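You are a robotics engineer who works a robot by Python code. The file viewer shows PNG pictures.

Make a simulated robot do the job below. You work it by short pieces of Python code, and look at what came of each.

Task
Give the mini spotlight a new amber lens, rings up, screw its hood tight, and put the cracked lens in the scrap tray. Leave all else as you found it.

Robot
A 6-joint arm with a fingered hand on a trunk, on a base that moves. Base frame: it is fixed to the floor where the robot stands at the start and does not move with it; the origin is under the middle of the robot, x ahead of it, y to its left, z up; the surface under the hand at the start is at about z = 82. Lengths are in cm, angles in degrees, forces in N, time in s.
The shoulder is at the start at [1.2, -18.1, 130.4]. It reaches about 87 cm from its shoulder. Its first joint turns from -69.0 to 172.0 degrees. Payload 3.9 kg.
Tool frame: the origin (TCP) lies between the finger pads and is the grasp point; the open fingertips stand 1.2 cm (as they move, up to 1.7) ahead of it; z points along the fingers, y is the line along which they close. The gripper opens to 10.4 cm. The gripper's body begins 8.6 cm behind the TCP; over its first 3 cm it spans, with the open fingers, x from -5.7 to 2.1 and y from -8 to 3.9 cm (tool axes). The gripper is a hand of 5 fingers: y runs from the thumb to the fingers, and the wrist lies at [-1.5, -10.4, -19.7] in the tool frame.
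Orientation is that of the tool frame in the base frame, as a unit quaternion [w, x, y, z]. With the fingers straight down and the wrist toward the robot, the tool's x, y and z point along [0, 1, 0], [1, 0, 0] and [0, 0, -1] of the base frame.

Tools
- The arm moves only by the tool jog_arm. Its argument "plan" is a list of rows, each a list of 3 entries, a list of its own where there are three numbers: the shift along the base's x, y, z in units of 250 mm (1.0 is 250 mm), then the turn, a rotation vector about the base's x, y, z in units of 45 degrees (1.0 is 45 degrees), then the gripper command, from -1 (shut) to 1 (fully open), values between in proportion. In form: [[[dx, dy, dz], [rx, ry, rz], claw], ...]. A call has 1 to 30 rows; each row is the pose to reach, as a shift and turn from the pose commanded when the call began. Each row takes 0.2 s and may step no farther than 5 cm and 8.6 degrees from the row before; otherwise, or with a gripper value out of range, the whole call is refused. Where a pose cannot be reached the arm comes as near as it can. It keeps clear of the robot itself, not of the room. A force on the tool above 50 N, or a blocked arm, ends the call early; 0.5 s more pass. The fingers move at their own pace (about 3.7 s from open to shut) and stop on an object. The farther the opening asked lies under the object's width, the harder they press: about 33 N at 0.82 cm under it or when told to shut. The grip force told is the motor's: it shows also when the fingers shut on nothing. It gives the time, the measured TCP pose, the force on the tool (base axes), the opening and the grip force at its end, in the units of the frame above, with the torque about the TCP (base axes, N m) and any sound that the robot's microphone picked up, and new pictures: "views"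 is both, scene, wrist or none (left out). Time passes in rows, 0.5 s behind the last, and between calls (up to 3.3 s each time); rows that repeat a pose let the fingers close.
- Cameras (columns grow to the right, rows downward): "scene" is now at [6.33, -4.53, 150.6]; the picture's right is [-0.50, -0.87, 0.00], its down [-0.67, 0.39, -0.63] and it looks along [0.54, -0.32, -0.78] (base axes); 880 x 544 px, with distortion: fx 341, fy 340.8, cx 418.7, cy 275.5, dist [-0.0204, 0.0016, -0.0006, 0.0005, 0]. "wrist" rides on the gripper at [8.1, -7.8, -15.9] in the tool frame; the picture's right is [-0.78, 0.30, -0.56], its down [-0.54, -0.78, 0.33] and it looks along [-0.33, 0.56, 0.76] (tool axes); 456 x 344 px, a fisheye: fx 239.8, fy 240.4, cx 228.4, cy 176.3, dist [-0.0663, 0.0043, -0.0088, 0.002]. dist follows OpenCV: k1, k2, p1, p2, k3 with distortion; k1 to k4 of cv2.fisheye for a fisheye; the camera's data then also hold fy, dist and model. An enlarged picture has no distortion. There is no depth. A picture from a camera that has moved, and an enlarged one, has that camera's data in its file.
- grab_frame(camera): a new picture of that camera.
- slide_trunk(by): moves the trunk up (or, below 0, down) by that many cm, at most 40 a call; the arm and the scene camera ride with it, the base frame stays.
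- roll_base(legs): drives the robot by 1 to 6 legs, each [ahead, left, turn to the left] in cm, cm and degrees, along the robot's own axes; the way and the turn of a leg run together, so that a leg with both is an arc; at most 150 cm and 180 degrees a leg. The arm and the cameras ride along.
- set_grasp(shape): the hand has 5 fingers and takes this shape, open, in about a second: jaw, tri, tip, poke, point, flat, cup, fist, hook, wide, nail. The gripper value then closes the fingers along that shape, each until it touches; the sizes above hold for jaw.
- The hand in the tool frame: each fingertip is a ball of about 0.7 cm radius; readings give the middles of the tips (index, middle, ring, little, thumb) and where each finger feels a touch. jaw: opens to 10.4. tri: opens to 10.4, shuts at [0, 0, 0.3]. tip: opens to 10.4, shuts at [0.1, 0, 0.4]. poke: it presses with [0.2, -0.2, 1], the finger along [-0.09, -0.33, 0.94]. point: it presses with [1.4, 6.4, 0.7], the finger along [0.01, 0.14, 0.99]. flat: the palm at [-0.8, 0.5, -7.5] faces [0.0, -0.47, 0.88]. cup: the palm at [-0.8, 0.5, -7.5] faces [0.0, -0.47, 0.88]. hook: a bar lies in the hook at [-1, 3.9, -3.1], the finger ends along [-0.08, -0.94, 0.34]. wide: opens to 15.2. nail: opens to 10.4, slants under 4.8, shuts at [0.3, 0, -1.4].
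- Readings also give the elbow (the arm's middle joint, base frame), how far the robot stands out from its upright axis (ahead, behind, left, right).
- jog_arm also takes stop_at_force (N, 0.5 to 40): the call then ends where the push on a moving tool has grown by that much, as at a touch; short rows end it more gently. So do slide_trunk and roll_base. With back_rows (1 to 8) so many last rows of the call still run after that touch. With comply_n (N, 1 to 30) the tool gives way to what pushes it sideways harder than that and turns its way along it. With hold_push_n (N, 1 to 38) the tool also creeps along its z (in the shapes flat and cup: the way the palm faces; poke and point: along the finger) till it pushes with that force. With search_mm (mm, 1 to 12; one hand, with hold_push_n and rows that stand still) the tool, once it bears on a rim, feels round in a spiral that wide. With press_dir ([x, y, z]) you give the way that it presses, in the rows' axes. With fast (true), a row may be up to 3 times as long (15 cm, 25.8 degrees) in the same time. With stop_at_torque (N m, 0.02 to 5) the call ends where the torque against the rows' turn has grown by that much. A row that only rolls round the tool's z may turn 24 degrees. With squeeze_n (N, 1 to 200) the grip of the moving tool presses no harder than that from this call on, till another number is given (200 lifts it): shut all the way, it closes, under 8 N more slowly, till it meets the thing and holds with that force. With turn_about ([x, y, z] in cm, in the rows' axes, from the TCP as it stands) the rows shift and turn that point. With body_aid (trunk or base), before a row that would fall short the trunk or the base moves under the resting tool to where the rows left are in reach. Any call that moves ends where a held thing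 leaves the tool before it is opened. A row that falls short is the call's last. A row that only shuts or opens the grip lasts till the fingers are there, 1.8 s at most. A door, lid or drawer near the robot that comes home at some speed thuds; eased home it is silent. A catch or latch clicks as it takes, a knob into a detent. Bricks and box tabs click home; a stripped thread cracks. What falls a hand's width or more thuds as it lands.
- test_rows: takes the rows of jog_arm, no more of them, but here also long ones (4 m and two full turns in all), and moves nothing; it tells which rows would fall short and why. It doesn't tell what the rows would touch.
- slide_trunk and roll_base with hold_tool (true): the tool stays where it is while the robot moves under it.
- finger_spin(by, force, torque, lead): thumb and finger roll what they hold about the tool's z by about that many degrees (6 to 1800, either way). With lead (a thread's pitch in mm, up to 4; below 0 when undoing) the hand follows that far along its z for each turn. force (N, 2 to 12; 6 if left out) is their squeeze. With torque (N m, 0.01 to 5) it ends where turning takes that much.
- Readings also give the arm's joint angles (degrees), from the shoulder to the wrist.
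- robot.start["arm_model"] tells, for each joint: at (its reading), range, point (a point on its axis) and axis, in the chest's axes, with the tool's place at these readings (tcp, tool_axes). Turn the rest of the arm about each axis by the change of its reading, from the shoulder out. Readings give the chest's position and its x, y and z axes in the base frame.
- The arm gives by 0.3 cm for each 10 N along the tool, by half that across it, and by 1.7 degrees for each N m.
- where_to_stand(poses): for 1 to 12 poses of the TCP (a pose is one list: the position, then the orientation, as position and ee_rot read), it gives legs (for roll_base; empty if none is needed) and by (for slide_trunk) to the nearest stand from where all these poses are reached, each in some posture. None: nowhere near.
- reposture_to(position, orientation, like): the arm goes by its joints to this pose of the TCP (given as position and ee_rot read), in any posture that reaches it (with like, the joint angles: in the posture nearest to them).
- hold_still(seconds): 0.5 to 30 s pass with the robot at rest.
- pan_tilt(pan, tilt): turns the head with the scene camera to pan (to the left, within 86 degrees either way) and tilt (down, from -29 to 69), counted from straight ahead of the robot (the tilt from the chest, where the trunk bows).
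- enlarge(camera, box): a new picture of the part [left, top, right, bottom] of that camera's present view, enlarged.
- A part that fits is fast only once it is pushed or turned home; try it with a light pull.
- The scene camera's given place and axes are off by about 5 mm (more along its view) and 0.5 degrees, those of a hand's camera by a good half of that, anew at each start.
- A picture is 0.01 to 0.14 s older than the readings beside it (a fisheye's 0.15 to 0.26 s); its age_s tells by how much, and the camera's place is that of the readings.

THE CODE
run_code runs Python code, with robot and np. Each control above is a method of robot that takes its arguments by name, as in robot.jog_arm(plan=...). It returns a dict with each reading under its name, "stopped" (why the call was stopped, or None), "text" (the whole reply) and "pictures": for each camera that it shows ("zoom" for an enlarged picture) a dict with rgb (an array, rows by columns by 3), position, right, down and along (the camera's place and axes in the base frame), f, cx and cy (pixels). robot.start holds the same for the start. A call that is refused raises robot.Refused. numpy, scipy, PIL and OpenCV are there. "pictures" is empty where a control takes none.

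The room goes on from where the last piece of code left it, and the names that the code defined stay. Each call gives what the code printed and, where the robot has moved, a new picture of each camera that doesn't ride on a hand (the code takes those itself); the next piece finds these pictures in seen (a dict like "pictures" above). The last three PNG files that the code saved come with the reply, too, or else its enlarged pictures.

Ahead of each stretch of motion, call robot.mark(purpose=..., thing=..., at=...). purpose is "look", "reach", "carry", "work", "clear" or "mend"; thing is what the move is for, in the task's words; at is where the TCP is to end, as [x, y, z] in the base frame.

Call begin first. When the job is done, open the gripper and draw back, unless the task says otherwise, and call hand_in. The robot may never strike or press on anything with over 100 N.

Request:
begin()

```text
The code runs in /workdir/runs/start0.
clock: 0.0
position: [53.07, -47.45, 106.58]
ee_rot: [-0.001, 0.708, 0.707, 0.0]
ft_force: [0.1, 0.3, 0.2]
ft_torque: [0.02, 0.01, -0.02]
finger_gap: 10.35
grasp_force: 0.1
shape: jaw
fingertips: [[0.64, 5.82, 0.36], [-1.09, 5.91, 0.39], [-2.73, 5.91, -0.04], [-4.28, 5.61, -1.93], [0.06, -5.82, 0.17]]
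joint angles: [-39.5, 129.0, 0.0, 97.0, 96.7, -10.3, 32.8]
elbow: [16.66, -43.64, 144.77]
trunk travel left (down, up): [-40.7, 5.1]
robot x, y, heading: [0.34, 0.38, -0.1]
stands out: [60.7, 28.4, 28.4, 53.7]
chest position: [-2.67, -0.51, 130.4]
chest axes: [[1.0, 0.0, -0.0088], [0.0, 1.0, 0.0039], [0.0088, -0.0039, 1.0]]
head pan, tilt: [-30.1, 50.5]
at 0 s; pictures: scene
```

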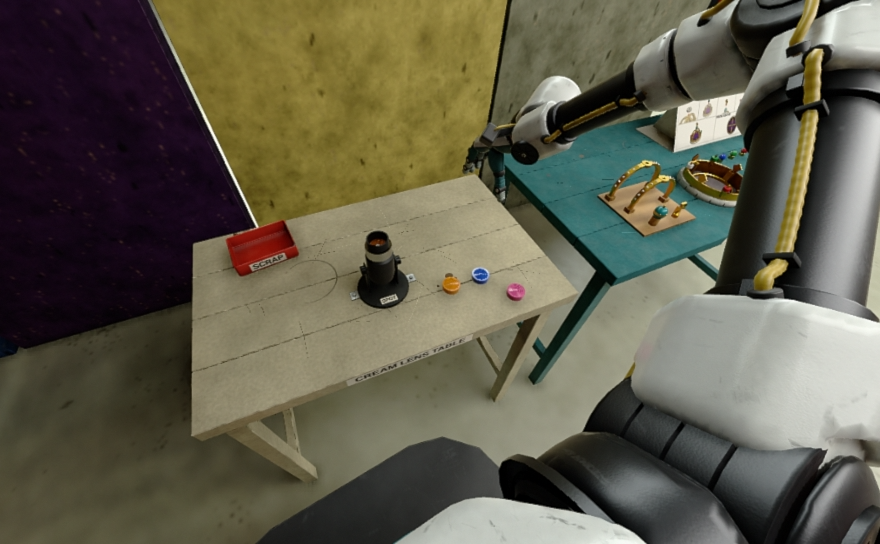

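```python
from PIL import Image
import cv2
print(robot.start.keys())
print(robot.start['arm_model'])
def save(p,name,scale=1):
    im=Image.fromarray(p['rgb'])
    if scale!=1: im=im.resize((int(im.width*scale),int(im.height*scale)),Image.LANCZOS)
    im.save(name)
def info(p):
    return {k:(v if k!='rgb' else v.shape) for k,v in p.items()}
z1=robot.enlarge(camera='scene',box=[330,215,440,315])['pictures']['zoom']
z2=robot.enlarge(camera='scene',box=[430,250,540,315])['pictures']['zoom']
z3=robot.enlarge(camera='scene',box=[210,205,340,305])['pictures']['zoom']
print(info(z1),info(z2))
save(z1,'z1.png');save(z2,'z2.png');save(z3,'z3.png')
print(info(robot.start['pictures']['scene']))
```

```text
dict_keys(['stopped', 'text', 'clock', 'position', 'ee_rot', 'ft_force', 'ft_torque', 'finger_gap', 'grasp_force', 'shape', 'fingertips', 'joint angles', 'elbow', 'trunk travel left (down, up)', 'robot x, y, heading', 'stands out', 'chest position', 'chest axes', 'head pan, tilt', 'pictures', 'arm_model'])
{'at': [-39.5, 129.0, 0.0, 97.03, 96.68, -10.26, 32.84], 'range': [[-66.0, 170.0], [-23.0, 147.0], [0.0, 0.0], [2.0, 144.0], [-164.0, 164.0], [-115.0, 115.0], [-172.0, 172.0]], 'point': [[3.87, -10.65, 0.15], [3.87, -17.62, 0.18], [7.84, -25.32, 5.03], [19.41, -43.29, 14.46], [27.83, -44.69, 8.99], [45.28, -47.96, -3.17], [48.63, -47.99, -7.53]], 'axis': [[0.0, -1.0, 0.0039], [-0.7723, 0.0025, 0.6353], [0.0, 0.0, 0.0], [0.4937, 0.6317, 0.5977], [0.7176, 0.0923, -0.6903], [0.4305, -0.838, 0.3354], [0.6086, -0.0049, -0.7935]], 'slides': [False, False, False, False, False, False, False], 'tcp': [55.89, -46.58, -22.81], 'tool_axes': [[-0.0002, 1.0, -0.0064], [1.0, 0.0003, 0.0085], [0.0085, -0.0064, -0.9999]]}
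{'position': array([  6.33,  -4.53, 150.6 ]), 'right': array([-0.5009, -0.8655,  0.001 ]), 'down': array([-0.6735,  0.389 , -0.6285]), 'along': array([ 0.5436, -0.3156, -0.7778]), 'f': 1842.5, 'cx': 622.4, 'cy': 327.7, 'age_s': 0.047, 'rgb': (542, 880, 3)} {'position': array([  6.33,  -4.53, 150.6 ]), 'right': array([-0.5009, -0.8655,  0.001 ]), 'down': array([-0.6735,  0.389 , -0.6285]), 'along': array([ 0.5436, -0.3156, -0.7778]), 'f': 2719.2, 'cx': -89.9, 'cy': 214.9, 'age_s': 0.047, 'rgb': (542, 880, 3)}
{'position': array([  6.33,  -4.53, 150.6 ]), 'right': array([-0.5009, -0.8655,  0.001 ]), 'down': array([-0.6735,  0.389 , -0.6285]), 'along': array([ 0.5436, -0.3156, -0.7778]), 'f': 341.0, 'cx': 418.7, 'cy': 275.5, 'fy': 340.8, 'dist': array([-0.0204,  0.0016, -0.0006,  0.0005,  0.    ]), 'model': 'radial', 'age_s': 0.047, 'rgb': (544, 880, 3)}
at 0 s; pictures: z1.png, z2.png, z3.png
```

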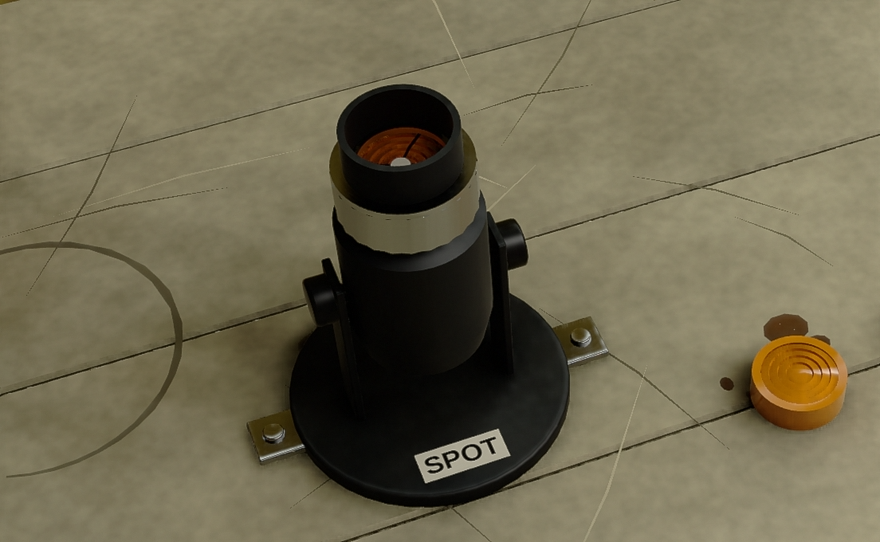

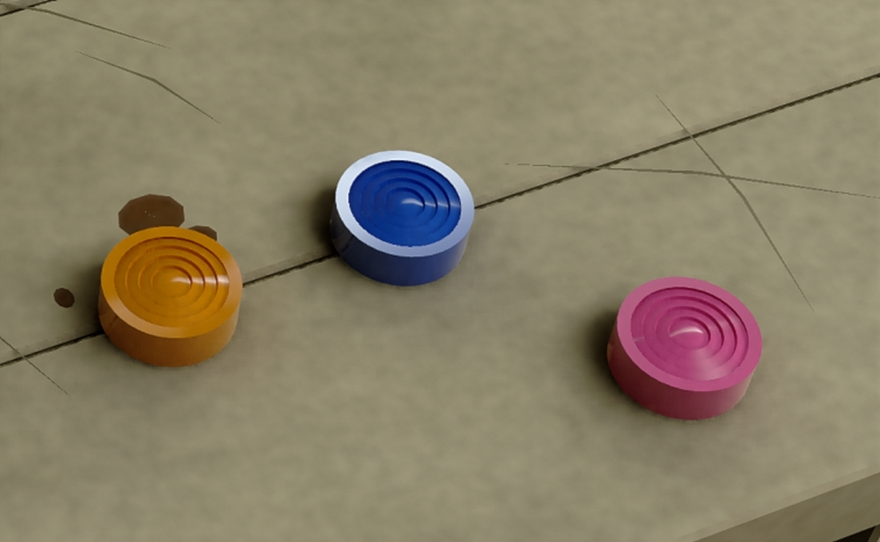

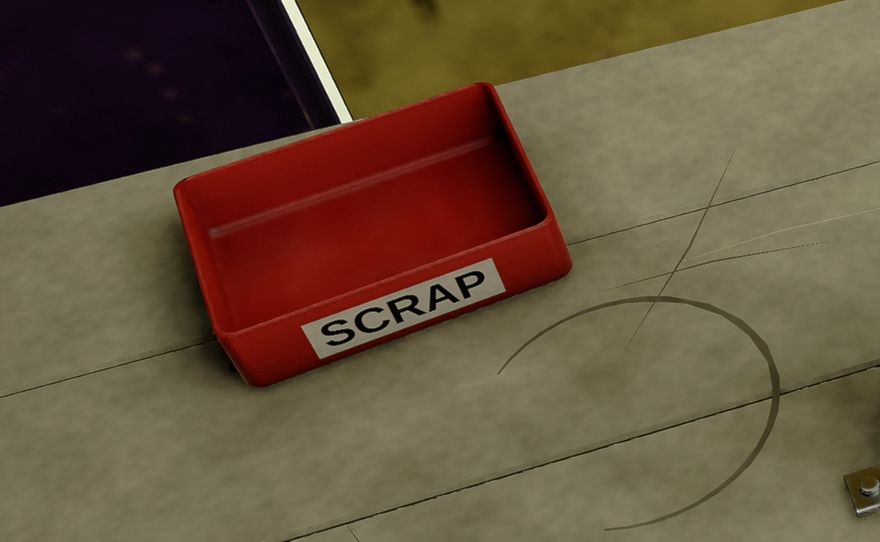

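```python
z4=robot.enlarge(camera='scene',box=[350,224,406,274])['pictures']['zoom']
w0=robot.grab_frame(camera='wrist')['pictures']['wrist']
print(info(z4),info(w0))
save(z4,'z4.png');save(w0,'w0.png',2)
def ray(p,u,v):
    f=p['f'];fy=p.get('fy',f)
    if 'dist' in p and p['dist'] is not None:
        K=np.array([[f,0,p['cx']],[0,fy,p['cy']],[0,0,1.]])
        pt=np.array([[[u,v]]],float)
        if p['model']=='radial': x,y=cv2.undistortPoints(pt,K,np.array(p['dist'],float))[0,0]
        else: x,y=cv2.fisheye.undistortPoints(pt,K,np.array(p['dist'],float))[0,0]
    else: x=(u-p['cx'])/f;y=(v-p['cy'])/fy
    d=np.array(p['along'])+x*np.array(p['right'])+y*np.array(p['down'])
    return d/np.linalg.norm(d)
def onz(p,u,v,z):
    d=ray(p,u,v);o=np.array(p['position']);return o+d*(z-o[2])/d[2]
def proj(p,P):
    P=np.atleast_2d(np.array(P,float))-np.array(p['position'])
    C=np.stack([P@np.array(p['right']),P@np.array(p['down']),P@np.array(p['along'])],1)
    f=p['f'];fy=p.get('fy',f)
    K=np.array([[f,0,p['cx']],[0,fy,p['cy']],[0,0,1.]])
    if 'dist' in p and p['dist'] is not None:
        if p['model']=='radial': return cv2.projectPoints(C,np.zeros(3),np.zeros(3),K,np.array(p['dist'],float))[0][:,0]
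        return cv2.fisheye.projectPoints(C[None],np.zeros(3),np.zeros(3),K,np.array(p['dist'],float))[0][0]
    return np.stack([C[:,0]/C[:,2]*f+p['cx'],C[:,1]/C[:,2]*fy+p['cy']],1)
np.set_printoptions(precision=3,suppress=True)
for n,(p,u,v) in dict(bl=(z1,248,428),br=(z1,606,354),s1=(z1,274,438),s2=(z1,581,342),front=(z1,440,506),amb=(z2,170,312),bl2=(z2,400,235),pk=(z2,680,360),t1=(z3,255,386),t2=(z3,571,273)).items(): print(n,onz(p,u,v,82))
z5=robot.enlarge(camera='scene',box=[180,160,590,450])['pictures']['zoom'];save(z5,'z5.png')
```

```text
{'position': array([  6.33,  -4.53, 150.6 ]), 'right': array([-0.5009, -0.8655,  0.001 ]), 'down': array([-0.6735,  0.389 , -0.6285]), 'along': array([ 0.5436, -0.3156, -0.7778]), 'f': 3688.2, 'cx': 880.4, 'cy': 557.9, 'age_s': 0.047, 'rgb': (542, 880, 3)} {'position': array([ 45.35, -39.28, 122.45]), 'right': array([ 0.2973, -0.7754,  0.557 ]), 'down': array([-0.7769, -0.5357, -0.3308]), 'along': array([ 0.5549, -0.3344, -0.7617]), 'f': 239.8, 'cx': 228.4, 'cy': 176.3, 'fy': 240.4, 'dist': array([-0.0663,  0.0043, -0.0088,  0.002 ]), 'model': 'fisheye', 'age_s': 0.238, 'rgb': (344, 456, 3)}
bl [ 57.743 -14.543  82.   ]
br [ 53.277 -30.892  82.   ]
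s1 [ 56.627 -15.351  82.   ]
s2 [ 54.502 -30.222  82.   ]
front [ 49.517 -20.256  82.   ]
amb [ 46.769 -37.489  82.   ]
bl2 [ 45.65  -45.628  82.   ]
pk [ 37.273 -50.195  82.   ]
t1 [77.156  7.789 82.   ]
t2 [76.725 -7.614 82.   ]
at 0 s; pictures: z4.png, w0.png, z5.png
```

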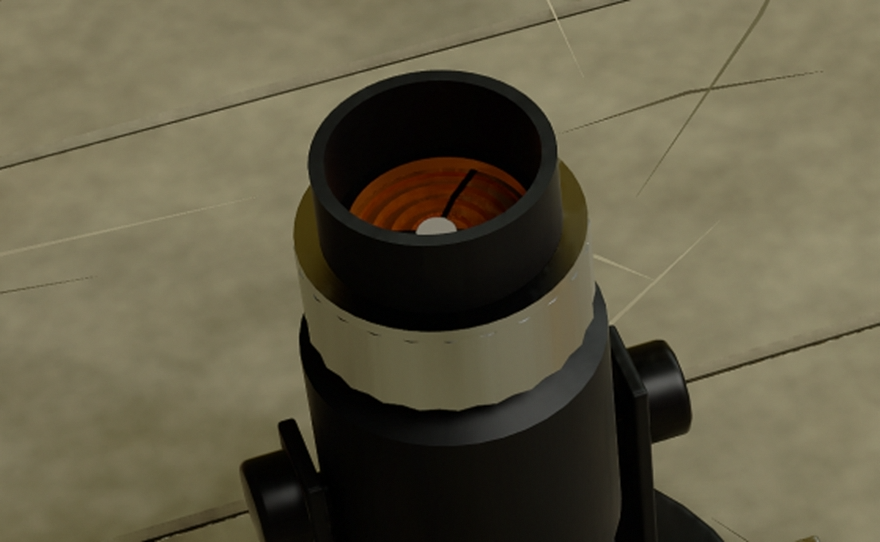

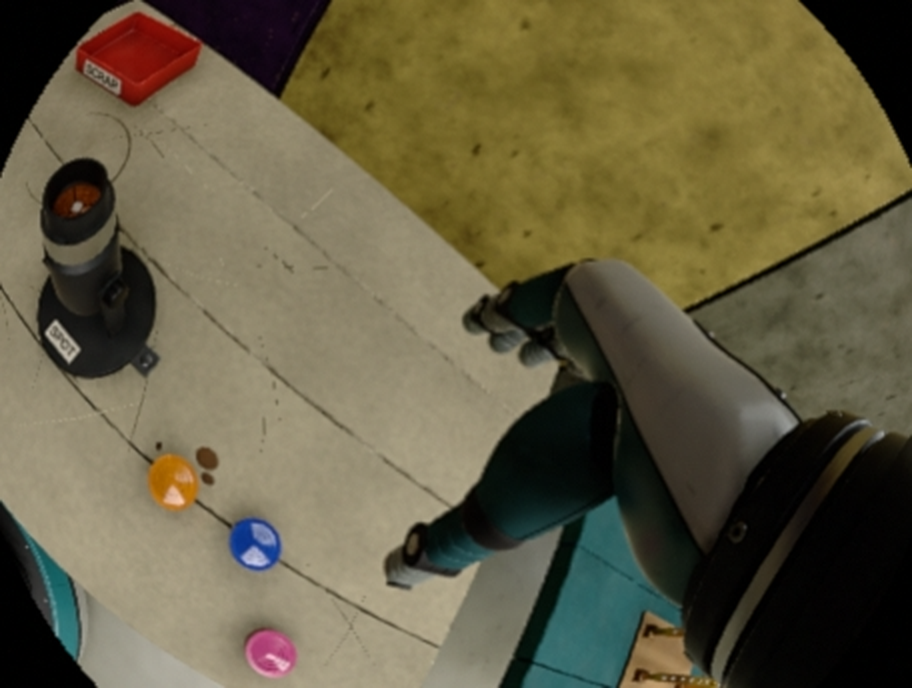

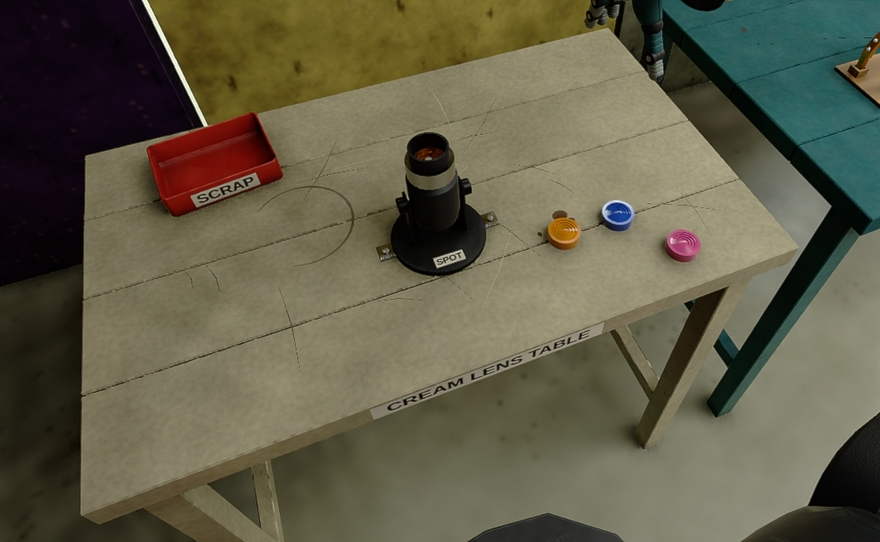

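```python
w1=robot.enlarge(camera='wrist',box=[10,70,100,195])['pictures']['zoom']
w2=robot.enlarge(camera='wrist',box=[60,215,160,343])['pictures']['zoom']
w3=robot.enlarge(camera='wrist',box=[30,0,110,60])['pictures']['zoom']
print(info(w1),info(w2))
save(w1,'w1.png',2);save(w2,'w2.png',2);save(w3,'w3.png',2)
```

```text
{'position': array([ 45.35, -39.28, 122.45]), 'right': array([ 0.297, -0.775,  0.557]), 'down': array([-0.777, -0.536, -0.331]), 'along': array([ 0.555, -0.334, -0.762]), 'f': 381.2, 'cx': 688.1, 'cy': 370.7, 'age_s': 0.238, 'rgb': (456, 456, 3)} {'position': array([ 45.35, -39.28, 122.45]), 'right': array([ 0.297, -0.775,  0.557]), 'down': array([-0.777, -0.536, -0.331]), 'along': array([ 0.555, -0.334, -0.762]), 'f': 405.0, 'cx': 553.6, 'cy': -68.4, 'age_s': 0.238, 'rgb': (456, 456, 3)}
at 0 s; pictures: w1.png, w2.png, w3.png
```

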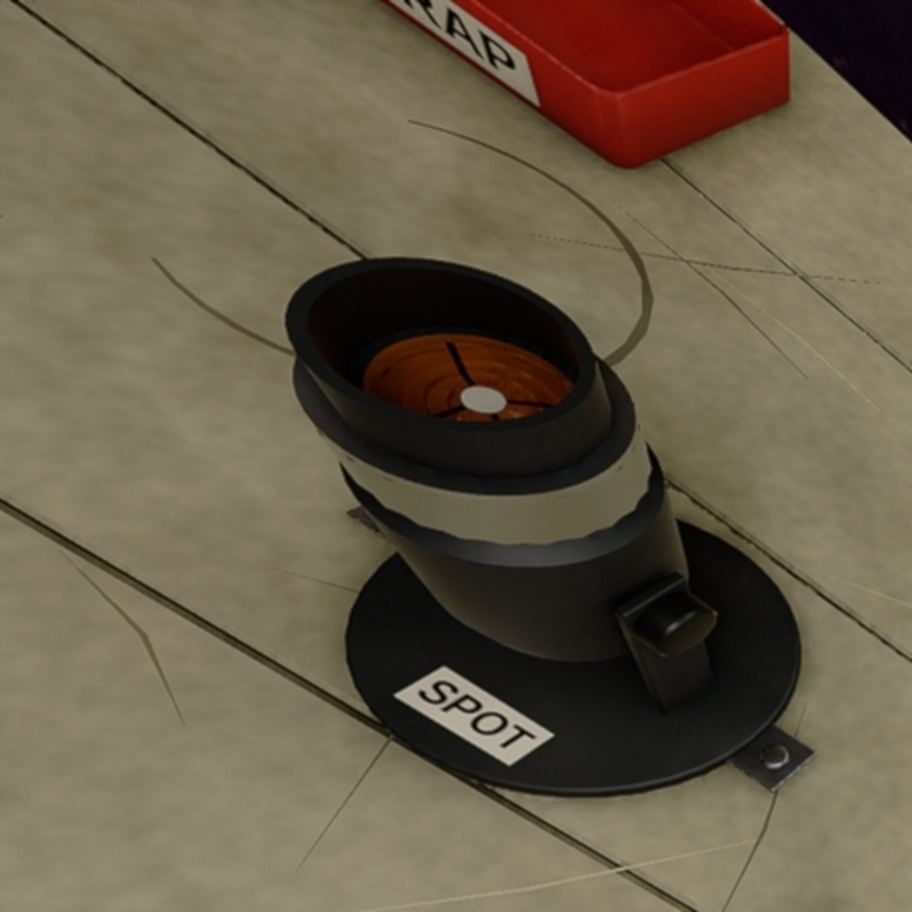

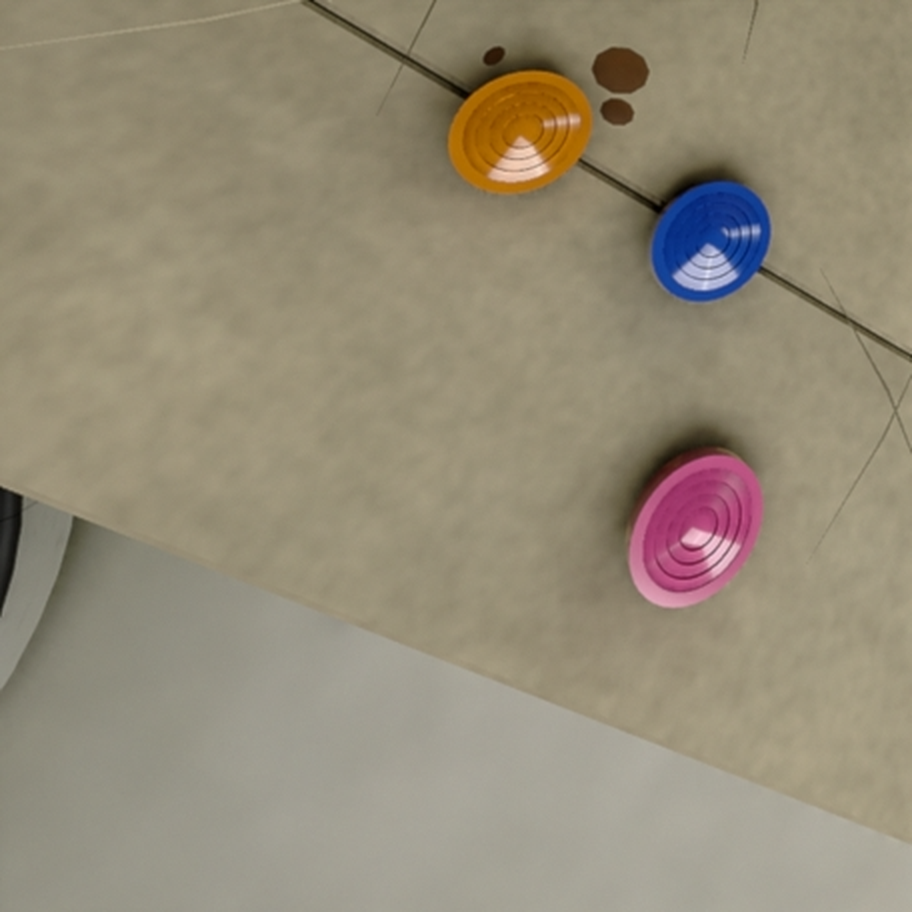

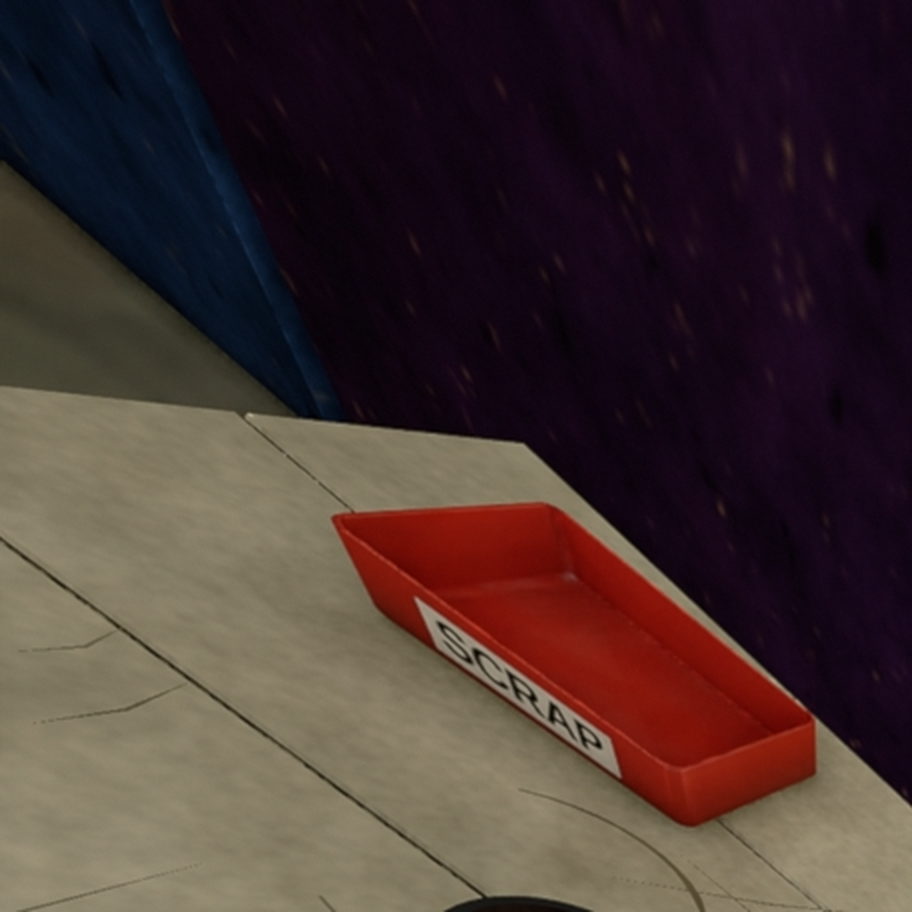

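```python
from scipy.optimize import least_squares
def tri(*obs):
    A=np.zeros((3,3));b=np.zeros(3);L=[]
    for p,u,v in obs:
        d=ray(p,u,v);o=np.array(p['position']);M=np.eye(3)-np.outer(d,d);A+=M;b+=M@o;L.append((M,o))
    P=np.linalg.solve(A,b)
    return P,[round(float(np.linalg.norm(M@(P-o))),3) for M,o in L]
h=lambda u,v:((u+.5)/2-.5,(v+.5)/2-.5)
print('stain big',tri((z2,151.5,214),(w2,*h(621,70))))
print('stain small',tri((z2,64,298),(w2,*h(494,56))))
print('bolt',tri((z1,581,336),(w1,*h(776,755))))
print('white spot',tri((z4,436,231),(w1,*h(483,400))))
for a,b in [((415,456),(445,667)),((500,429),(554,735)),((510,455),(510,765)),((424,483),(394,696))]: print('label',tri((z1,*a),(w1,*h(*b))))
print('arc end',tri((z3,498,374),(w1,*h(409,121))))
print('arc end2',tri((z3,605,529),(w1,*h(153,258))))
for a,b in [((176,186),(549,504)),((489,83),(814,715)),((552,220),(684,769)),((222,335),(334,517))]: print('tray',tri((z3,*a),(w3,*h(*b))))
def fitcirc(obs,x0,z=None):
    def res(x):
        zz=x[2] if z is None else z
        r=[]
        for p,pts in obs:
            for u,v in pts:
                P=onz(p,u,v,zz);r.append(np.hypot(P[0]-x[0],P[1]-x[1])-x[3])
        if z is not None: r.append(x[2]-z)
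        return np.array(r)
    s=least_squares(res,x0);return s.x,np.abs(s.fun).max()
H=lambda L:[h(*a) for a in L]
print('hood top',fitcirc([(z4,[(308,165),(436,70),(557,150),(430,246),(345,98),(520,96),(340,218),(530,208)]),(w1,H([(286,320),(400,257),(599,375),(490,431),(330,268),(520,289),(340,393),(570,415)]))],[55,-22,97,2.5]))
print('ring top',fitcirc([(z4,[(294,235),(588,220),(440,331),(330,298),(545,293),(561,159),(305,190)]),(w1,H([(293,375),(636,425),(510,494),(380,461),(600,475),(320,421)]))],[55,-22,95,2.5]))
print('ring bot',fitcirc([(z4,[(312,345),(440,410),(594,318),(360,394),(545,381)]),(w1,H([(343,460),(520,543),(650,480),(420,524),(610,525)]))],[55,-22,95,2.5]))
print('barrel top',fitcirc([(z4,[(300,345),(450,446),(609,320),(350,418),(560,411)]),(w1,H([(347,484),(530,565),(664,490),(430,547),(620,546)]))],[55,-22,92,2.5]))
print('amber top',fitcirc([(z2,[(100,280),(170,226),(242,283),(172,338),(120,241),(222,243),(120,320),(224,322)]),(w2,H([(448,142),(533,70),(592,120),(505,193),(475,91),(563,172),(575,83),(465,178)]))],[47,-37,83.5,2]))
print('amber bot',fitcirc([(z2,[(99,320),(170,366),(236,325),(120,350),(215,352)])],[47,-37,82,2],z=82))
print('blue top',fitcirc([(z2,[(335,200),(400,151),(474,207),(408,257)]),(w2,H([(651,253),(720,181),(771,230),(700,301)]))],[47,-45,83.5,2]))
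```

```text
stain big (array([ 51.456, -39.651,  80.68 ]), [0.283, 0.283])
stain small (array([ 49.951, -35.304,  80.686]), [0.275, 0.275])
bolt (array([ 55.492, -30.427,  81.523]), [0.34, 0.34])
white spot (array([ 56.373, -22.861,  96.576]), [0.317, 0.317])
label (array([ 52.805, -20.367,  81.982]), [0.281, 0.281])
label (array([ 52.271, -24.389,  81.939]), [0.321, 0.321])
label (array([ 50.722, -24.139,  81.895]), [0.264, 0.264])
label (array([ 51.23 , -20.095,  81.954]), [0.223, 0.223])
arc end (array([72.706, -2.466, 81.609]), [0.204, 0.204])
arc end2 (array([61.324, -4.046, 81.511]), [0.197, 0.197])
tray (array([88.475,  7.772, 85.864]), [0.125, 0.125])
tray (array([88.249, -7.86 , 86.144]), [0.369, 0.369])
tray (array([77.753, -7.694, 85.409]), [0.423, 0.423])
tray (array([77.386,  7.825, 85.781]), [0.161, 0.161])
hood top (array([ 56.189, -22.859,  98.777,   2.478]), np.float64(0.38085811455212726))
ring top (array([ 56.25 , -22.978,  96.718,   2.868]), np.float64(0.4715287984392469))
ring bot (array([ 56.257, -22.868,  94.262,   2.899]), np.float64(0.43335115305509975))
barrel top (array([ 56.253, -22.91 ,  93.469,   3.111]), np.float64(0.4279253284593496))
amber top (array([ 47.873, -37.931,  82.164,   2.278]), np.float64(0.2882395191183651))
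amber bot (array([ 46.923, -37.467,  82.   ,   2.214]), np.float64(0.024303938059651475))
blue top (array([ 46.923, -46.523,  81.764,   2.284]), np.float64(0.2385989963768531))
at 0 s; pictures: none, as the robot has not moved
```

```python
from scipy.spatial.transform import Rotation as Rot
for a in [(81,513),(797,249),(611,28),(86,155)]: print('table',onz(z5,*a,81.5))
R0=Rot.from_matrix(np.array([[0,1,0],[1,0,0],[0,0,-1.]]).T)
def Ry(yaw): return Rot.from_euler('z',yaw,degrees=True)*R0
def q_of(R):
    x,y,z,w=R.as_quat();return [float(w),float(x),float(y),float(z)]
def R_of(q): return Rot.from_quat([q[1],q[2],q[3],q[0]])
def pose(p,yaw): return [float(a) for a in p]+q_of(Ry(yaw))
sets={'lamp':[pose([56.2,-22.9,96],0),pose([56.2,-22.9,106],0),pose([47.8,-37.9,82.5],0)],
'tray0':[pose([82,-1,85],0)],
'tray20':[pose([82,-2,85],20)],
'all':[pose([56.2,-22.9,96],0),pose([56.2,-22.9,106],0),pose([47.8,-37.9,82.5],0),pose([82,-2,85],15),pose([82,-2,93],15)],
'all90':[pose([56.2,-22.9,96],0),pose([56.2,-22.9,106],0),pose([47.8,-37.9,82.5],0),pose([82,-1,85],60),pose([82,-1,93],60)]}
for k,v in sets.items():
    print(k,robot.where_to_stand(poses=v)['text'])
cur=np.array(robot.start['position'])
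for yaw in [-90,-60,-30,0,30,60,90,120,150]:
    r=robot.test_rows(plan=[[list((np.array([56.2,-22.9,106])-cur)/25),[0,0,0],1],[list((np.array([56.2,-22.9,96])-cur)/25),[0,0,yaw/45],1]])
    print(yaw,r['text'])
```

```text
table [42.357 24.517 81.5  ]
table [ 29.605 -64.017  81.5  ]
table [ 83.465 -72.3    81.5  ]
table [96.916 17.005 81.5  ]
lamp legs: []
by: 0.0
tray0 legs: [[15.0, 7.5, 0.0]]
by: -30.0
tray20 legs: [[15.0, 7.5, 0.0]]
by: -30.0
all legs: [[15.0, -7.5, 0.0], [0.0, 0.0, 15.0]]
by: 0.0
all90 legs: None
by: None
-90 would fall short: row 1, 2 (row 1: joint 2 at its end (1 is at the shoulder); short by 5.5 cm and 0.0 degrees; another posture of the arm reaches the last pose; with body_aid the robot looks for a place from which the rows are in reach)
fingertips at the last pose, as now bent (base frame): [[56.7, -28.4, 95.8], [55.0, -28.5, 95.7], [53.3, -28.5, 96.1], [51.8, -28.3, 98.0], [56.1, -16.7, 95.9]]
-60 would fall short: row 1, 2 (row 1: joint 2 at its end (1 is at the shoulder); short by 5.5 cm and 0.0 degrees; another posture of the arm reaches the last pose; with body_aid the robot looks for a place from which the rows are in reach)
fingertips at the last pose, as now bent (base frame): [[59.5, -27.4, 95.8], [58.0, -28.3, 95.7], [56.6, -29.2, 96.1], [55.2, -29.7, 98.0], [53.1, -17.5, 95.9]]
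-30 would fall short: row 1, 2 (row 1: joint 2 at its end (1 is at the shoulder); short by 5.5 cm and 0.0 degrees; another posture of the arm reaches the last pose; with body_aid the robot looks for a place from which the rows are in reach)
fingertips at the last pose, as now bent (base frame): [[61.4, -25.0, 95.8], [60.6, -26.5, 95.7], [59.8, -28.0, 96.1], [58.8, -29.2, 98.0], [50.9, -19.7, 95.9]]
0 would fall short: row 1, 2 (row 1: joint 2 at its end (1 is at the shoulder); short by 5.5 cm and 0.0 degrees; another posture of the arm reaches the last pose; with body_aid the robot looks for a place from which the rows are in reach)
fingertips at the last pose, as now bent (base frame): [[61.9, -22.0, 95.8], [62.0, -23.7, 95.7], [62.0, -25.4, 96.1], [61.8, -26.9, 98.0], [50.2, -22.6, 95.9]]
30 would fall short: row 1, 2 (row 1: joint 2 at its end (1 is at the shoulder); short by 5.5 cm and 0.0 degrees; another posture of the arm reaches the last pose; with body_aid the robot looks for a place from which the rows are in reach)
fingertips at the last pose, as now bent (base frame): [[60.8, -19.2, 95.8], [61.7, -20.6, 95.7], [62.6, -22.1, 96.1], [63.1, -23.5, 98.0], [50.9, -25.6, 95.9]]
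60 would fall short: row 1, 2 (row 1: joint 2 at its end (1 is at the shoulder); short by 5.5 cm and 0.0 degrees; another posture of the arm reaches the last pose; with body_aid the robot looks for a place from which the rows are in reach)
fingertips at the last pose, as now bent (base frame): [[58.4, -17.3, 95.8], [60.0, -18.1, 95.7], [61.4, -18.9, 96.1], [62.6, -19.9, 98.0], [53.1, -27.8, 95.9]]
90 would fall short: row 1, 2 (row 1: joint 2 at its end (1 is at the shoulder); short by 5.5 cm and 0.0 degrees; another posture of the arm reaches the last pose; with body_aid the robot looks for a place from which the rows are in reach)
fingertips at the last pose, as now bent (base frame): [[55.5, -16.8, 95.8], [57.2, -16.7, 95.7], [58.9, -16.7, 96.1], [60.4, -16.9, 98.0], [56.1, -28.5, 95.9]]
120 would fall short: row 1, 2 (row 1: joint 2 at its end (1 is at the shoulder); short by 5.5 cm and 0.0 degrees; another posture of the arm reaches the last pose; with body_aid the robot looks for a place from which the rows are in reach)
fingertips at the last pose, as now bent (base frame): [[52.6, -17.9, 95.8], [54.1, -17.0, 95.7], [55.5, -16.1, 96.1], [56.9, -15.6, 98.0], [59.0, -27.8, 95.9]]
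150 would fall short: row 1, 2 (row 1: joint 2 at its end (1 is at the shoulder); short by 5.5 cm and 0.0 degrees; no clear posture reaches the last pose from here; it does with the base 14.1 cm ahead and 14.1 to the left and the trunk moved by -15.0; it does with the tool turned by [8.0, -29.0, 0.0] degrees about the base axes; with body_aid the robot looks for a place from which the rows are in reach)
fingertips at the last pose, as now bent (base frame): [[50.7, -20.3, 95.8], [51.5, -18.7, 95.7], [52.3, -17.3, 96.1], [53.3, -16.1, 98.0], [61.2, -25.6, 95.9]]
at 0 s; pictures: scene
```

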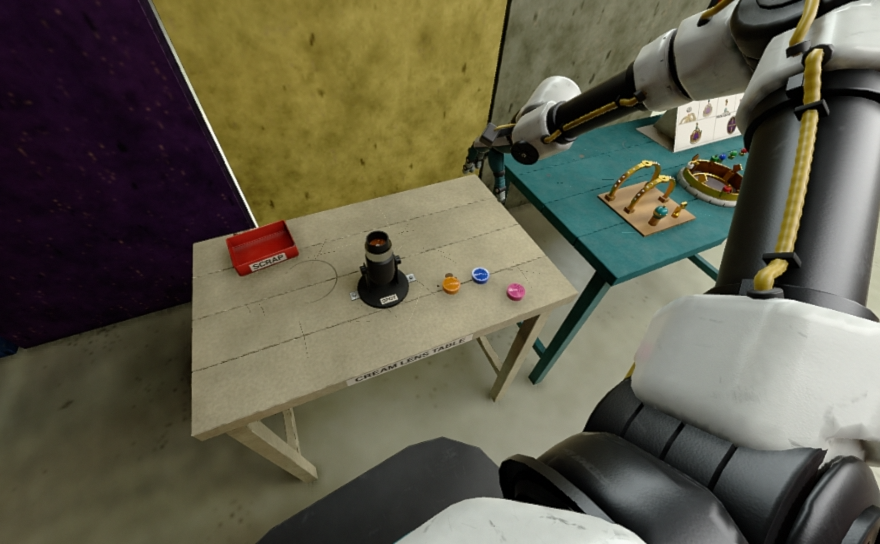

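```python
AM=robot.start['arm_model']
at=np.array(AM['at']);rng=np.array(AM['range']);JP=np.array(AM['point']);JA=np.array(AM['axis'])
T0=np.array(AM['tcp']);TA=np.array(AM['tool_axes']).T
act=[0,1,3,4,5,6]
def rodr(a,t):
    a=a/np.linalg.norm(a);K=np.array([[0,-a[2],a[1]],[a[2],0,-a[0]],[-a[1],a[0],0]])
    return np.eye(3)+np.sin(t)*K+(1-np.cos(t))*K@K
def chest_of(r): return np.array(r['chest position'],float),np.array(r['chest axes'],float).T
def fk(q,ch,full=False):
    R=ch[1].copy();t=ch[0].copy();pts=[];ax=[]
    for i in act:
        pts.append(R@JP[i]+t);ax.append(R@JA[i])
        Ri=rodr(JA[i],np.radians(q[i]-at[i]));t=t+R@(JP[i]-Ri@JP[i]);R=R@Ri
    if full: return R@T0+t,R@TA,np.array(pts),np.array(ax)
    return R@T0+t,R@TA
def ik(p,Rm,ch,q0,lim=True,it=60):
    q=np.array(q0,float)
    for k in range(it):
        P,R,pts,ax=fk(q,ch,True)
        e=np.r_[p-P,20*Rot.from_matrix(Rm@R.T).as_rotvec()]
        if np.linalg.norm(e)<0.02: break
        J=np.array([np.r_[np.cross(a,P-o),20*a] for a,o in zip(ax,pts)]).T
        dq=np.linalg.solve(J.T@J+0.5*np.eye(6),J.T@e);m=np.abs(dq).max()
        if m>.4:dq*=.4/m
        q[act]+=np.degrees(dq)
        if lim:q=np.clip(q,rng[:,0],rng[:,1])
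    return q,np.linalg.norm(e)
def allik(p,Rm,ch,n=25):
    rs=np.random.RandomState(0);S=[]
    for k in range(n):
        q,e=ik(np.array(p,float),Rm,ch,rs.uniform(rng[:,0],rng[:,1]))
        if e<0.05 and not any(np.abs(q-s).max()<3 for s in S):S.append(q)
    return S
ch0=chest_of(robot.start)
print(fk(at,ch0,True))
np.set_printoptions(precision=1)
for name,p in [('lamp',[56.2,-22.9,96]),('lamp+',[56.2,-22.9,104]),('amber',[47.8,-37.9,82.5]),('tray',[82,-2,86])]:
    for yaw in [-60,-30,0,30,60,90]:
        for q in allik(p,Ry(yaw).as_matrix(),ch0):
            print(name,yaw,q,'elbow',fk(q,ch0,True)[2][2])
np.set_printoptions(precision=3)
```

```text
(array([ 53.019, -47.001, 106.917]), array([[-0.   ,  1.   , -0.   ],
       [ 1.   ,  0.   , -0.003],
       [-0.002, -0.   , -1.   ]]), array([[  1.201, -11.161, 130.474],
       [  1.202, -18.131, 130.477],
       [ 16.867, -43.856, 144.52 ],
       [ 25.239, -45.235, 138.971],
       [ 42.582, -48.458, 126.644],
       [ 45.894, -48.471, 122.255]]), array([[ 0.   , -1.   ,  0.   ],
       [-0.767,  0.   ,  0.642],
       [ 0.499,  0.629,  0.596],
       [ 0.712,  0.095, -0.696],
       [ 0.433, -0.839,  0.328],
       [ 0.602, -0.002, -0.799]]))
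lamp -60 [ 33.1 -11.9   0.   77.5 -43.  -91.1  56.5] elbow [ 21.2 -11.3 104.8]
lamp -60 [  32.1    2.8    0.    92.5  150.7  101.6 -132.9] elbow [ 21.1 -19.8 103.9]
lamp -30 [ 27.9  -8.    0.   89.8 -25.6 -84.5  26.5] elbow [ 19.  -13.5 102.8]
lamp 0 [ 26.7   0.2   0.   95.9   0.2 -85.2   0. ] elbow [ 18.5 -18.2 102.1]
lamp 30 [  30.6   24.2    0.    79.1 -137.4   79.1  147. ] elbow [ 19.  -31.7 105.9]
lamp 30 [ 29.6   9.1   0.   93.5  26.6 -89.4 -24.4] elbow [ 19.7 -23.3 103.4]
lamp 60 [  39.1   23.2    0.    61.9 -127.    88.8  112.5] elbow [ 22.6 -31.2 108.6]
lamp 60 [ 37.4  13.3   0.   81.7  44.6 -98.  -51.5] elbow [ 23.  -25.7 106.6]
lamp 90 [  52.    20.1    0.    39.6 -131.3  101.5   79.3] elbow [ 27.4 -29.5 113.5]
lamp 90 [  49.5   11.8    0.    61.1   47.8 -109.9  -81.9] elbow [ 27.6 -24.9 111.5]
lamp+ -60 [  39.8  -12.6    0.    82.3  -44.2 -100.4   49.7] elbow [ 24.  -10.9 107.4]
lamp+ -60 [  38.8    2.9    0.    97.8  148.9  111.7 -139.4] elbow [ 24.  -19.8 106.4]
lamp+ -30 [ 35.3  -8.6   0.   94.6 -26.3 -95.8  22.2] elbow [ 22.4 -13.2 105.3]
lamp+ 0 [ 34.1   0.2   0.  100.8   0.2 -97.5   0. ] elbow [ 22.1 -18.2 104.6]
lamp+ 30 [  37.4   25.9    0.    83.9 -136.6   89.3  152.2] elbow [ 21.5 -32.6 108.5]
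lamp+ 30 [  36.4    9.9    0.    98.6   27.9 -100.4  -19.9] elbow [ 22.8 -23.8 105.8]
lamp+ 60 [  44.9   24.6    0.    67.2 -126.4   97.3  119.4] elbow [ 24.4 -31.9 111.1]
lamp+ 60 [  43.2   14.5    0.    87.3   47.2 -106.9  -44.2] elbow [ 25.2 -26.4 109. ]
lamp+ 90 [  56.1   21.1    0.    46.8 -129.7  110.    86.9] elbow [ 28.4 -30.  115.5]
amber -60 [ 13.    9.    0.   82.4 -23.2 -76.1  61.4] elbow [ 11.2 -23.3  99.2]
amber -30 [  7.   16.3   0.   90.6  -3.1 -65.4  33.3] elbow [  7.8 -27.4  99.3]
amber -30 [   7.2   35.5    0.    87.7 -163.5   62.7 -147.5] elbow [  7.3 -37.4 104.1]
amber 0 [   6.6   40.     0.    77.6 -133.9   50.1  169.6] elbow [  6.9 -39.4 105.6]
amber 0 [  5.6  25.7   0.   92.3  25.1 -60.2   1.1] elbow [  6.8 -32.5 101. ]
amber 30 [  13.1   39.     0.    62.8 -110.4   58.1  121.7] elbow [  9.7 -38.9 106. ]
amber 30 [ 10.8  32.2   0.   85.5  52.6 -65.6 -35.8] elbow [  9.2 -35.8 103.5]
amber 60 [  26.4   36.     0.    43.7 -109.2   77.3   85.4] elbow [ 15.6 -37.6 107.7]
amber 60 [ 23.4  31.7   0.   69.3  64.1 -82.6 -71.5] elbow [ 14.9 -35.5 105.7]
amber 90 [  48.4   32.4    0.    12.2 -127.4   89.9   48.9] elbow [ 24.  -35.9 114. ]
amber 90 [  41.6   26.4    0.    42.6   54.7  -99.  -107.2] elbow [ 23.  -32.8 110.1]
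at 0 s; pictures: none, as the robot has not moved
```

```python
s0=robot.start['pictures']['scene']
for a in [(316,478),(495,400),(533,383)]: print('leg foot',onz(s0,*a,0))
for z in (25,35):
    print([onz(s0,*a,z)[:2] for a in [(258,543),(290,515),(420,443),(443,438),(480,449),(497,465)]])
def chest_at(x,y,hd):
    Rz=Rot.from_euler('z',hd,degrees=True).as_matrix()
    return np.array([x,y,0])+Rz@(ch0[0]-np.array([0.34,0.38,0])),Rz@ch0[1]
def marg(q): return min(np.minimum(q-rng[:,0],rng[:,1]-q)[act])
def Rt(yaw,tilt): return Rot.from_euler('z',yaw,degrees=True)*Rot.from_euler('y',-tilt,degrees=True)*R0
import time;t=time.time()
out=[]
for x,y in [(x,y) for x in (0,5,10,14) for y in (-15,-7,0,8,16,24,32)]:
  for hd in (-8,0,10,20,30,40,50):
    ch=chest_at(x,y,hd);row=[]
    for p,tl in [([56.2,-22.9,104],[0]),([47.8,-37.9,82.5],[0]),([81.5,-2,85],[0,15])]:
        best=(-1,0,0)
        for yaw in (-30,-10,10,30):
          for tilt in tl:
            q,e=ik(np.array(p),Rt(yaw,tilt).as_matrix(),ch,at,it=25)
            if e<0.05 and marg(q)>best[0]:best=(round(marg(q)),yaw,tilt)
        row.append(best)
        if best[0]<0:break
    if len(row)==3 and row[-1][0]>=0: print(x,y,hd,row)
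print(time.time()-t)
```

```text
leg foot [44.349 19.119 -0.   ]
leg foot [ 33.822 -59.388   0.   ]
leg foot [ 31.244 -79.099   0.   ]
[array([30.403, 35.794]), array([32.47 , 25.513]), array([ 30.423, -19.128]), array([ 27.847, -26.76 ]), array([ 18.651, -35.673]), array([ 11.912, -37.617])]
[array([28.487, 32.584]), array([30.389, 23.121]), array([ 28.505, -17.966]), array([ 26.134, -24.99 ]), array([ 17.67 , -33.193]), array([ 11.468, -34.982])]
7.437432050704956
at 0 s; pictures: none, as the robot has not moved
```

```python
np.set_printoptions(precision=1)
qd=np.array([27,0,0,95,0,-85,0.])
def reachmap(z,q0,tilts,yaws):
    print('z',z,'rows y, cols x=',list(range(25,90,5)))
    for y in range(-70,15,8):
        row=''
        for x in range(25,90,5):
            b=-1
            for yaw in yaws:
                for tl in tilts:
                    q,e=ik(np.array([x,y,z]),Rt(yaw,tl).as_matrix(),ch0,q0,it=25)
                    if e<0.05 and (q[1]>85)==(q0[1]>85): b=max(b,marg(q))
            row+='%4d'%b
        print('%4d'%y,row)
reachmap(83,at,[0],[-60,-30,0,30]);reachmap(100,at,[0],[-60,-30,0,30])
reachmap(84,qd,[0],[-30,0,20]);reachmap(84,qd,[25],[-30,0,20])
```

```text
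z 83 rows y, cols x= [25, 30, 35, 40, 45, 50, 55, 60, 65, 70, 75, 80, 85]
 -70   -1  -1  -1  -1  -1  -1  -1  -1  -1  -1  -1  -1  -1
 -62   -1  -1  -1  -1  -1  -1  -1  -1  -1  -1  -1  -1  -1
 -54   -1  -1  -1  -1  -1  -1  -1  -1  -1  -1  -1  -1  -1
 -46   -1  17  -1  -1  -1  -1  -1  -1  -1  -1  -1  -1  -1
 -38   -1  -1  -1  -1  -1  -1  -1  -1  -1  -1  -1  -1  -1
 -30   -1  -1  -1  -1  -1  -1  -1  -1  -1  -1  -1  -1  -1
 -22   -1  -1  -1  -1  -1  -1  -1  -1  -1  -1  -1  -1  -1
 -14   -1  -1  -1  -1  -1  -1  -1  -1  -1  -1  -1  -1  -1
  -6   -1  -1  -1  -1  -1  -1  -1  -1  -1  -1  -1  -1  -1
   2   -1  -1  -1  -1  -1  -1  -1  -1  -1  -1  -1  -1  -1
  10   -1  -1  -1  -1  -1  -1  -1  -1  -1  -1  -1  -1  -1
z 100 rows y, cols x= [25, 30, 35, 40, 45, 50, 55, 60, 65, 70, 75, 80, 85]
 -70   -1  -1  -1  28   9  -1  -1  -1  -1  -1  -1  -1  -1
 -62   -1  -1  -1  -1  27  11  -1  -1  -1  -1  -1  -1  -1
 -54   -1  -1  -1  31  36  17   7  -1  -1  -1  -1  -1  -1
 -46   -1  -1  -1  20  33  19  10   3  -1  -1  -1  -1  -1
 -38   -1  -1   4  12  26  18   7  -1  -1  -1  -1  -1  -1
 -30   -1  -1  -1  14  20  10   1  -1  -1  -1  -1  -1  -1
 -22   -1  -1   4  17   1  -1  -1  -1  -1  -1  -1  -1  -1
 -14   -1  -1   3  -1  -1  -1  -1  -1  -1  -1  -1  -1  -1
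  -6   -1  -1  -1  -1  -1  -1  -1  -1  -1  -1  -1  -1  -1
   2   -1  -1  -1  -1  -1  -1  -1  -1  -1  -1  -1  -1  -1
  10   -1  -1  -1  -1  -1  -1  -1  -1  -1  -1  -1  -1  -1
z 84 rows y, cols x= [25, 30, 35, 40, 45, 50, 55, 60, 65, 70, 75, 80, 85]
 -70   30  50  59  49  16  -1  -1  -1  -1  -1  -1  -1  -1
 -62   -1  41  60  65  63  46  -1  -1  -1  -1  -1  -1  -1
 -54   -1  -1  44  63  64  60  50  -1  -1  -1  -1  -1  -1
 -46   -1  23  36  48  57  57  52  42  -1  -1  -1  -1  -1
 -38   18  23  30  37  46  50  47  43  31  -1  -1  -1  -1
 -30   13  19  25  30  39  41  38  35  34  -1  -1  -1  -1
 -22    8  14  20  27  28  27  27  26  26  -1  -1  -1  -1
 -14    2   4   7  10  12  13  15  16  17  -1  -1  -1  -1
  -6   -1  -1  -1  -1  -1   1   4   7   9  -1  -1  -1  -1
   2   -1  -1  -1  -1  -1  -1  -1  -1   2  -1  -1  -1  -1
  10   -1  -1  -1  -1  -1  -1  -1  -1  -1  -1  -1  -1  -1
z 84 rows y, cols x= [25, 30, 35, 40, 45, 50, 55, 60, 65, 70, 75, 80, 85]
 -70   25   8  -1  53  49  33  -1  -1  -1  -1  -1  -1  -1
 -62   37  27  43  49  62  55  40  -1  -1  -1  -1  -1  -1
 -54   11  28  31  44  57  68  56  39  -1  -1  -1  -1  -1
 -46    9  21  33  45  57  68  58  51  38  -1  -1  -1  -1
 -38   16  26  36  39  46  54  55  51  40  27  -1  -1  -1
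 -30   20  25  28  32  38  46  45  42  39  30  -1  -1  -1
 -22   15  18  21  26  33  34  32  31  30  29  -1  -1  -1
 -14    9  13  17  17  18  18  19  20  20  21  -1  -1  -1
  -6   -1  -1  -1  -1   1   4   6   8  10  12  -1  -1  -1
   2   -1  -1  -1  -1  -1  -1  -1  -1   2   6  -1  -1  -1
  10   -1  -1  -1  -1  -1  -1  -1  -1  -1  -1  -1  -1  -1
at 0 s; pictures: none, as the robot has not moved
```

```python
for st in [(10,0,15),(12,0,15),(12,-3,15),(10,0,20),(9,0,25),(12,4,10),(13,6,5),(14,8,0)]:
    ch=chest_at(*st);print(st)
    for name,p,tl,yaws in [('lamp',[56.2,-22.9,96],0,range(-75,61,15)),('lamp+',[56.2,-22.9,102],0,range(-75,61,15)),('lamp++',[56.2,-22.9,107],0,range(-75,61,15)),('amber',[47.8,-37.9,82.5],0,range(-75,61,15)),('tray',[81.5,-2,83.5],0,range(-75,61,15)),('tray10',[81.5,-2,83.5],10,range(-75,61,15))]:
        row=''
        for yaw in yaws:
            q,e=ik(np.array(p),Rt(yaw,tl).as_matrix(),ch,qd,it=60)
            row+='%4d'%(marg(q) if e<0.05 else -1)
        print('  %7s'%name,row)
```

```text
(10, 0, 15)
     lamp    0   6  11  15  15  13  13  15  18  23
    lamp+   -1  -1   1   3   8   7  -1  -1  -1  -1
   lamp++   -1  -1  -1  -1  -1   3  -1  -1  -1  -1
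    amber   20  31  29  25  16  -1  -1  -1  -1  20
     tray   -1  -1  -1  -1  -1  18  20  -1  -1  -1
   tray10   -1  -1  -1  -1  15  17  20  24  18  -1
(12, 0, 15)
     lamp   -1   5  10  14  12  10  10  -1  -1  -1
    lamp+   -1  -1   0   2   6   3  -1  -1  -1  -1
   lamp++   -1  -1  -1  -1  -1  -1  -1  -1  -1  -1
    amber   20  28  26  19   6  -1  -1  -1  -1  -1
     tray   -1  -1  -1   6  15  17  19  22  23  -1
   tray10   -1  -1  -1  13  14  16  19  23  27  -1
(12, -3, 15)
     lamp    1   8  13  16  13  10   9  10  13  17
    lamp+   -1  -1   3   4   5   4   3  -1  -1  -1
   lamp++   -1  -1  -1  -1  -1   1  -1  -1  -1  -1
    amber   18  27  25  24  18   8  -1  -1  -1   0
     tray   -1  -1  -1  -1  13  14  17  19  -1  -1
   tray10   -1  -1  -1  -1  12  14  16  20  24  -1
(10, 0, 20)
     lamp   -1   1   7  13  11  10  -1  -1  -1  -1
    lamp+   -1  -1  -1   2   4  -1  -1  -1  -1  -1
   lamp++   -1  -1  -1  -1  -1  -1  -1  -1  -1  -1
    amber   21  28  20   6  -1  -1  -1  -1  -1  -1
     tray   -1  -1  -1  -1  20  22  25  27  -1  -1
   tray10   -1  -1  -1  16  19  21  25  28  32  -1
(9, 0, 25)
     lamp   -1  -1   5  12  -1  -1  -1  -1  -1  -1
    lamp+   -1  -1  -1   3  -1  -1  -1  -1  -1  -1
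   lamp++   -1  -1  -1  -1  -1  -1  -1  -1  -1  -1
    amber   23  18  -1  -1  -1  -1  -1  -1  -1  -1
     tray   -1  -1  -1  15  25  27  30  33  27  -1
   tray10   -1  -1  -1  22  24  27  30  34  38  -1
(12, 4, 10)
     lamp    2   8  12  17  15  13  14  16  20  25
    lamp+   -1  -1   2   5   9   7  -1  -1  -1  21
   lamp++   -1  -1  -1  -1   3  -1  -1  -1  -1  -1
    amber   24  32  31  25  16  -1  -1   9  19  31
     tray   -1  -1  -1  -1  14  16  18  21  -1  -1
   tray10   -1  -1  -1  12  13  15  18  22  26  -1
(13, 6, 5)
     lamp    6  11  15  18  17  16  16  19  23  29
    lamp+   -1   2   4   6  11  10  11  14  19  24
   lamp++   -1  -1  -1  -1   2   6   8  -1  16  23
    amber   27  35  33  33  27  23  21  24  35  46
     tray   -1  -1  -1  -1  11  13  15  18  -1  -1
   tray10   -1  -1  -1   9  10  12  16  19  20  -1
(14, 8, 0)
     lamp    9  14  17  20  19  18  19  22  26  28
    lamp+    1   5   7   8  11  13  14  17  22  26
   lamp++   -1  -1  -1  -1   1  10  11  15  20  23
    amber   29  38  36  35  36  35  35  41  49  48
     tray   -1  -1  -1  -1   9  10  13  -1  -1  -1
   tray10   -1  -1  -1   7   8  10  13  17  -1  -1
at 0 s; pictures: none, as the robot has not moved
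```

```python
st=(13,5,7);ch=chest_at(*st)
def rel_pose(p,R,st):
    Rz=Rot.from_euler('z',-st[2],degrees=True)
    return [float(a) for a in Rz.apply(np.array(p)-[st[0],st[1],0])+[0.34,0.38,0]]+q_of(Rz*R)
for name,p,yaw,tl in [('lamp',[56.2,-22.9,95.5],0,0),('lamp',[56.2,-22.9,95.5],30,0),('lamp',[56.2,-22.9,95.5],60,0),('lamp',[56.2,-22.9,95.5],90,0),('lamp+',[56.2,-22.9,106],30,0),('lamp+',[56.2,-22.9,106],15,0),('amber',[47.8,-37.9,82.5],30,0),('amber',[47.8,-37.9,82.5],0,0),('amber+',[47.8,-37.9,92.5],30,0),('tray',[82.5,-1,83.5],30,0),('tray',[82.5,-1,83.5],30,8),('hood',[60,-8,83],30,0),('hood',[62,-38,83],30,0)]:
    R=Rt(yaw,tl);q,e=ik(np.array(p),R.as_matrix(),ch,qd)
    print(name,yaw,tl,q,round(e,2),'elb',fk(q,ch,True)[2][2],robot.where_to_stand(poses=[rel_pose(p,R,st)])['text'].replace('\n',' '))
for yaw in (15,30,45):
  for qe in allik([55,-24,106],Ry(yaw).as_matrix(),ch):
    print(yaw,qe)
    for s in np.linspace(0,1,7):
        P,R,pts,ax=fk(at+(qe-at)*s,ch,True);print('   ',P,R[:,2].round(2),'elb',pts[2],'wr',pts[4])
```

```text
lamp 0 0 [ -6.4  33.2   0.  129.2  19.7 -82.7  26.7] 0.0 elb [ 18.  -31.3 102.6] legs: [] by: 0.0
lamp 30 0 [-11.1  55.2   0.  126.1  50.4 -62.9   7.1] 0.0 elb [ 18.6 -40.4 111.4] legs: [] by: 0.0
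lamp 60 0 [ -1.8  56.8   0.  116.9  77.6 -70.2 -31.5] 0.01 elb [ 21.7 -40.5 112.2] legs: [] by: 0.0
lamp 90 0 [ 12.9  46.1   0.  104.9  84.7 -97.4 -62. ] 0.0 elb [ 26.8 -36.  108.7] legs: [] by: 0.0
lamp+ 30 0 [ -2.   71.2   0.  133.7  66.9 -66.   16.7] 3.02 elb [ 22.5 -44.1 119.7] legs: [[-7.5, 0.0, 0.0]] by: 0.0
lamp+ 15 0 [ -3.   66.5   0.  137.   51.7 -74.4  34.6] 1.55 elb [ 22.  -43.1 117.1] legs: [[0.0, -7.5, 0.0]] by: 0.0
amber 30 0 [-56.3  84.6   0.  103.5  50.4   0.3  15.3] 0.01 elb [ 19.2 -46.1 126.3] legs: [] by: 0.0
amber 0 0 [-49.2  68.4   0.  105.8   5.  -21.1  69.2] 0.01 elb [ 12.6 -44.7 120.3] legs: [] by: 0.0
amber+ 30 0 [-25.9  71.9   0.  119.4  81.7 -39.7 -14.4] 14.6 elb [ 18.1 -44.7 119.9] legs: [[0.0, 0.0, -15.0]] by: 0.0
tray 30 0 [ 58.6  -4.1   0.   17.2  14.8 -41.  -28.3] 0.27 elb [ 45.2  -7.3 115.6] legs: [[15.0, 0.0, 0.0]] by: 0.0
tray 30 8 [ 47.3  -3.2   0.   36.9  19.1 -42.7 -30.7] 0.0 elb [ 41.8  -8.2 110. ] legs: [[7.5, 0.0, 0.0]] by: -10.0
hood 30 0 [  3.9  -0.8   0.  104.6  13.5 -73.8 -23. ] 0.0 elb [ 21.  -12.2  97.6] legs: [] by: 0.0
hood 30 0 [  4.3  47.1   0.   81.   67.9 -56.3 -36.4] 0.01 elb [ 23.5 -36.8 108.2] legs: [] by: -10.0
at 0 s; pictures: scene
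```

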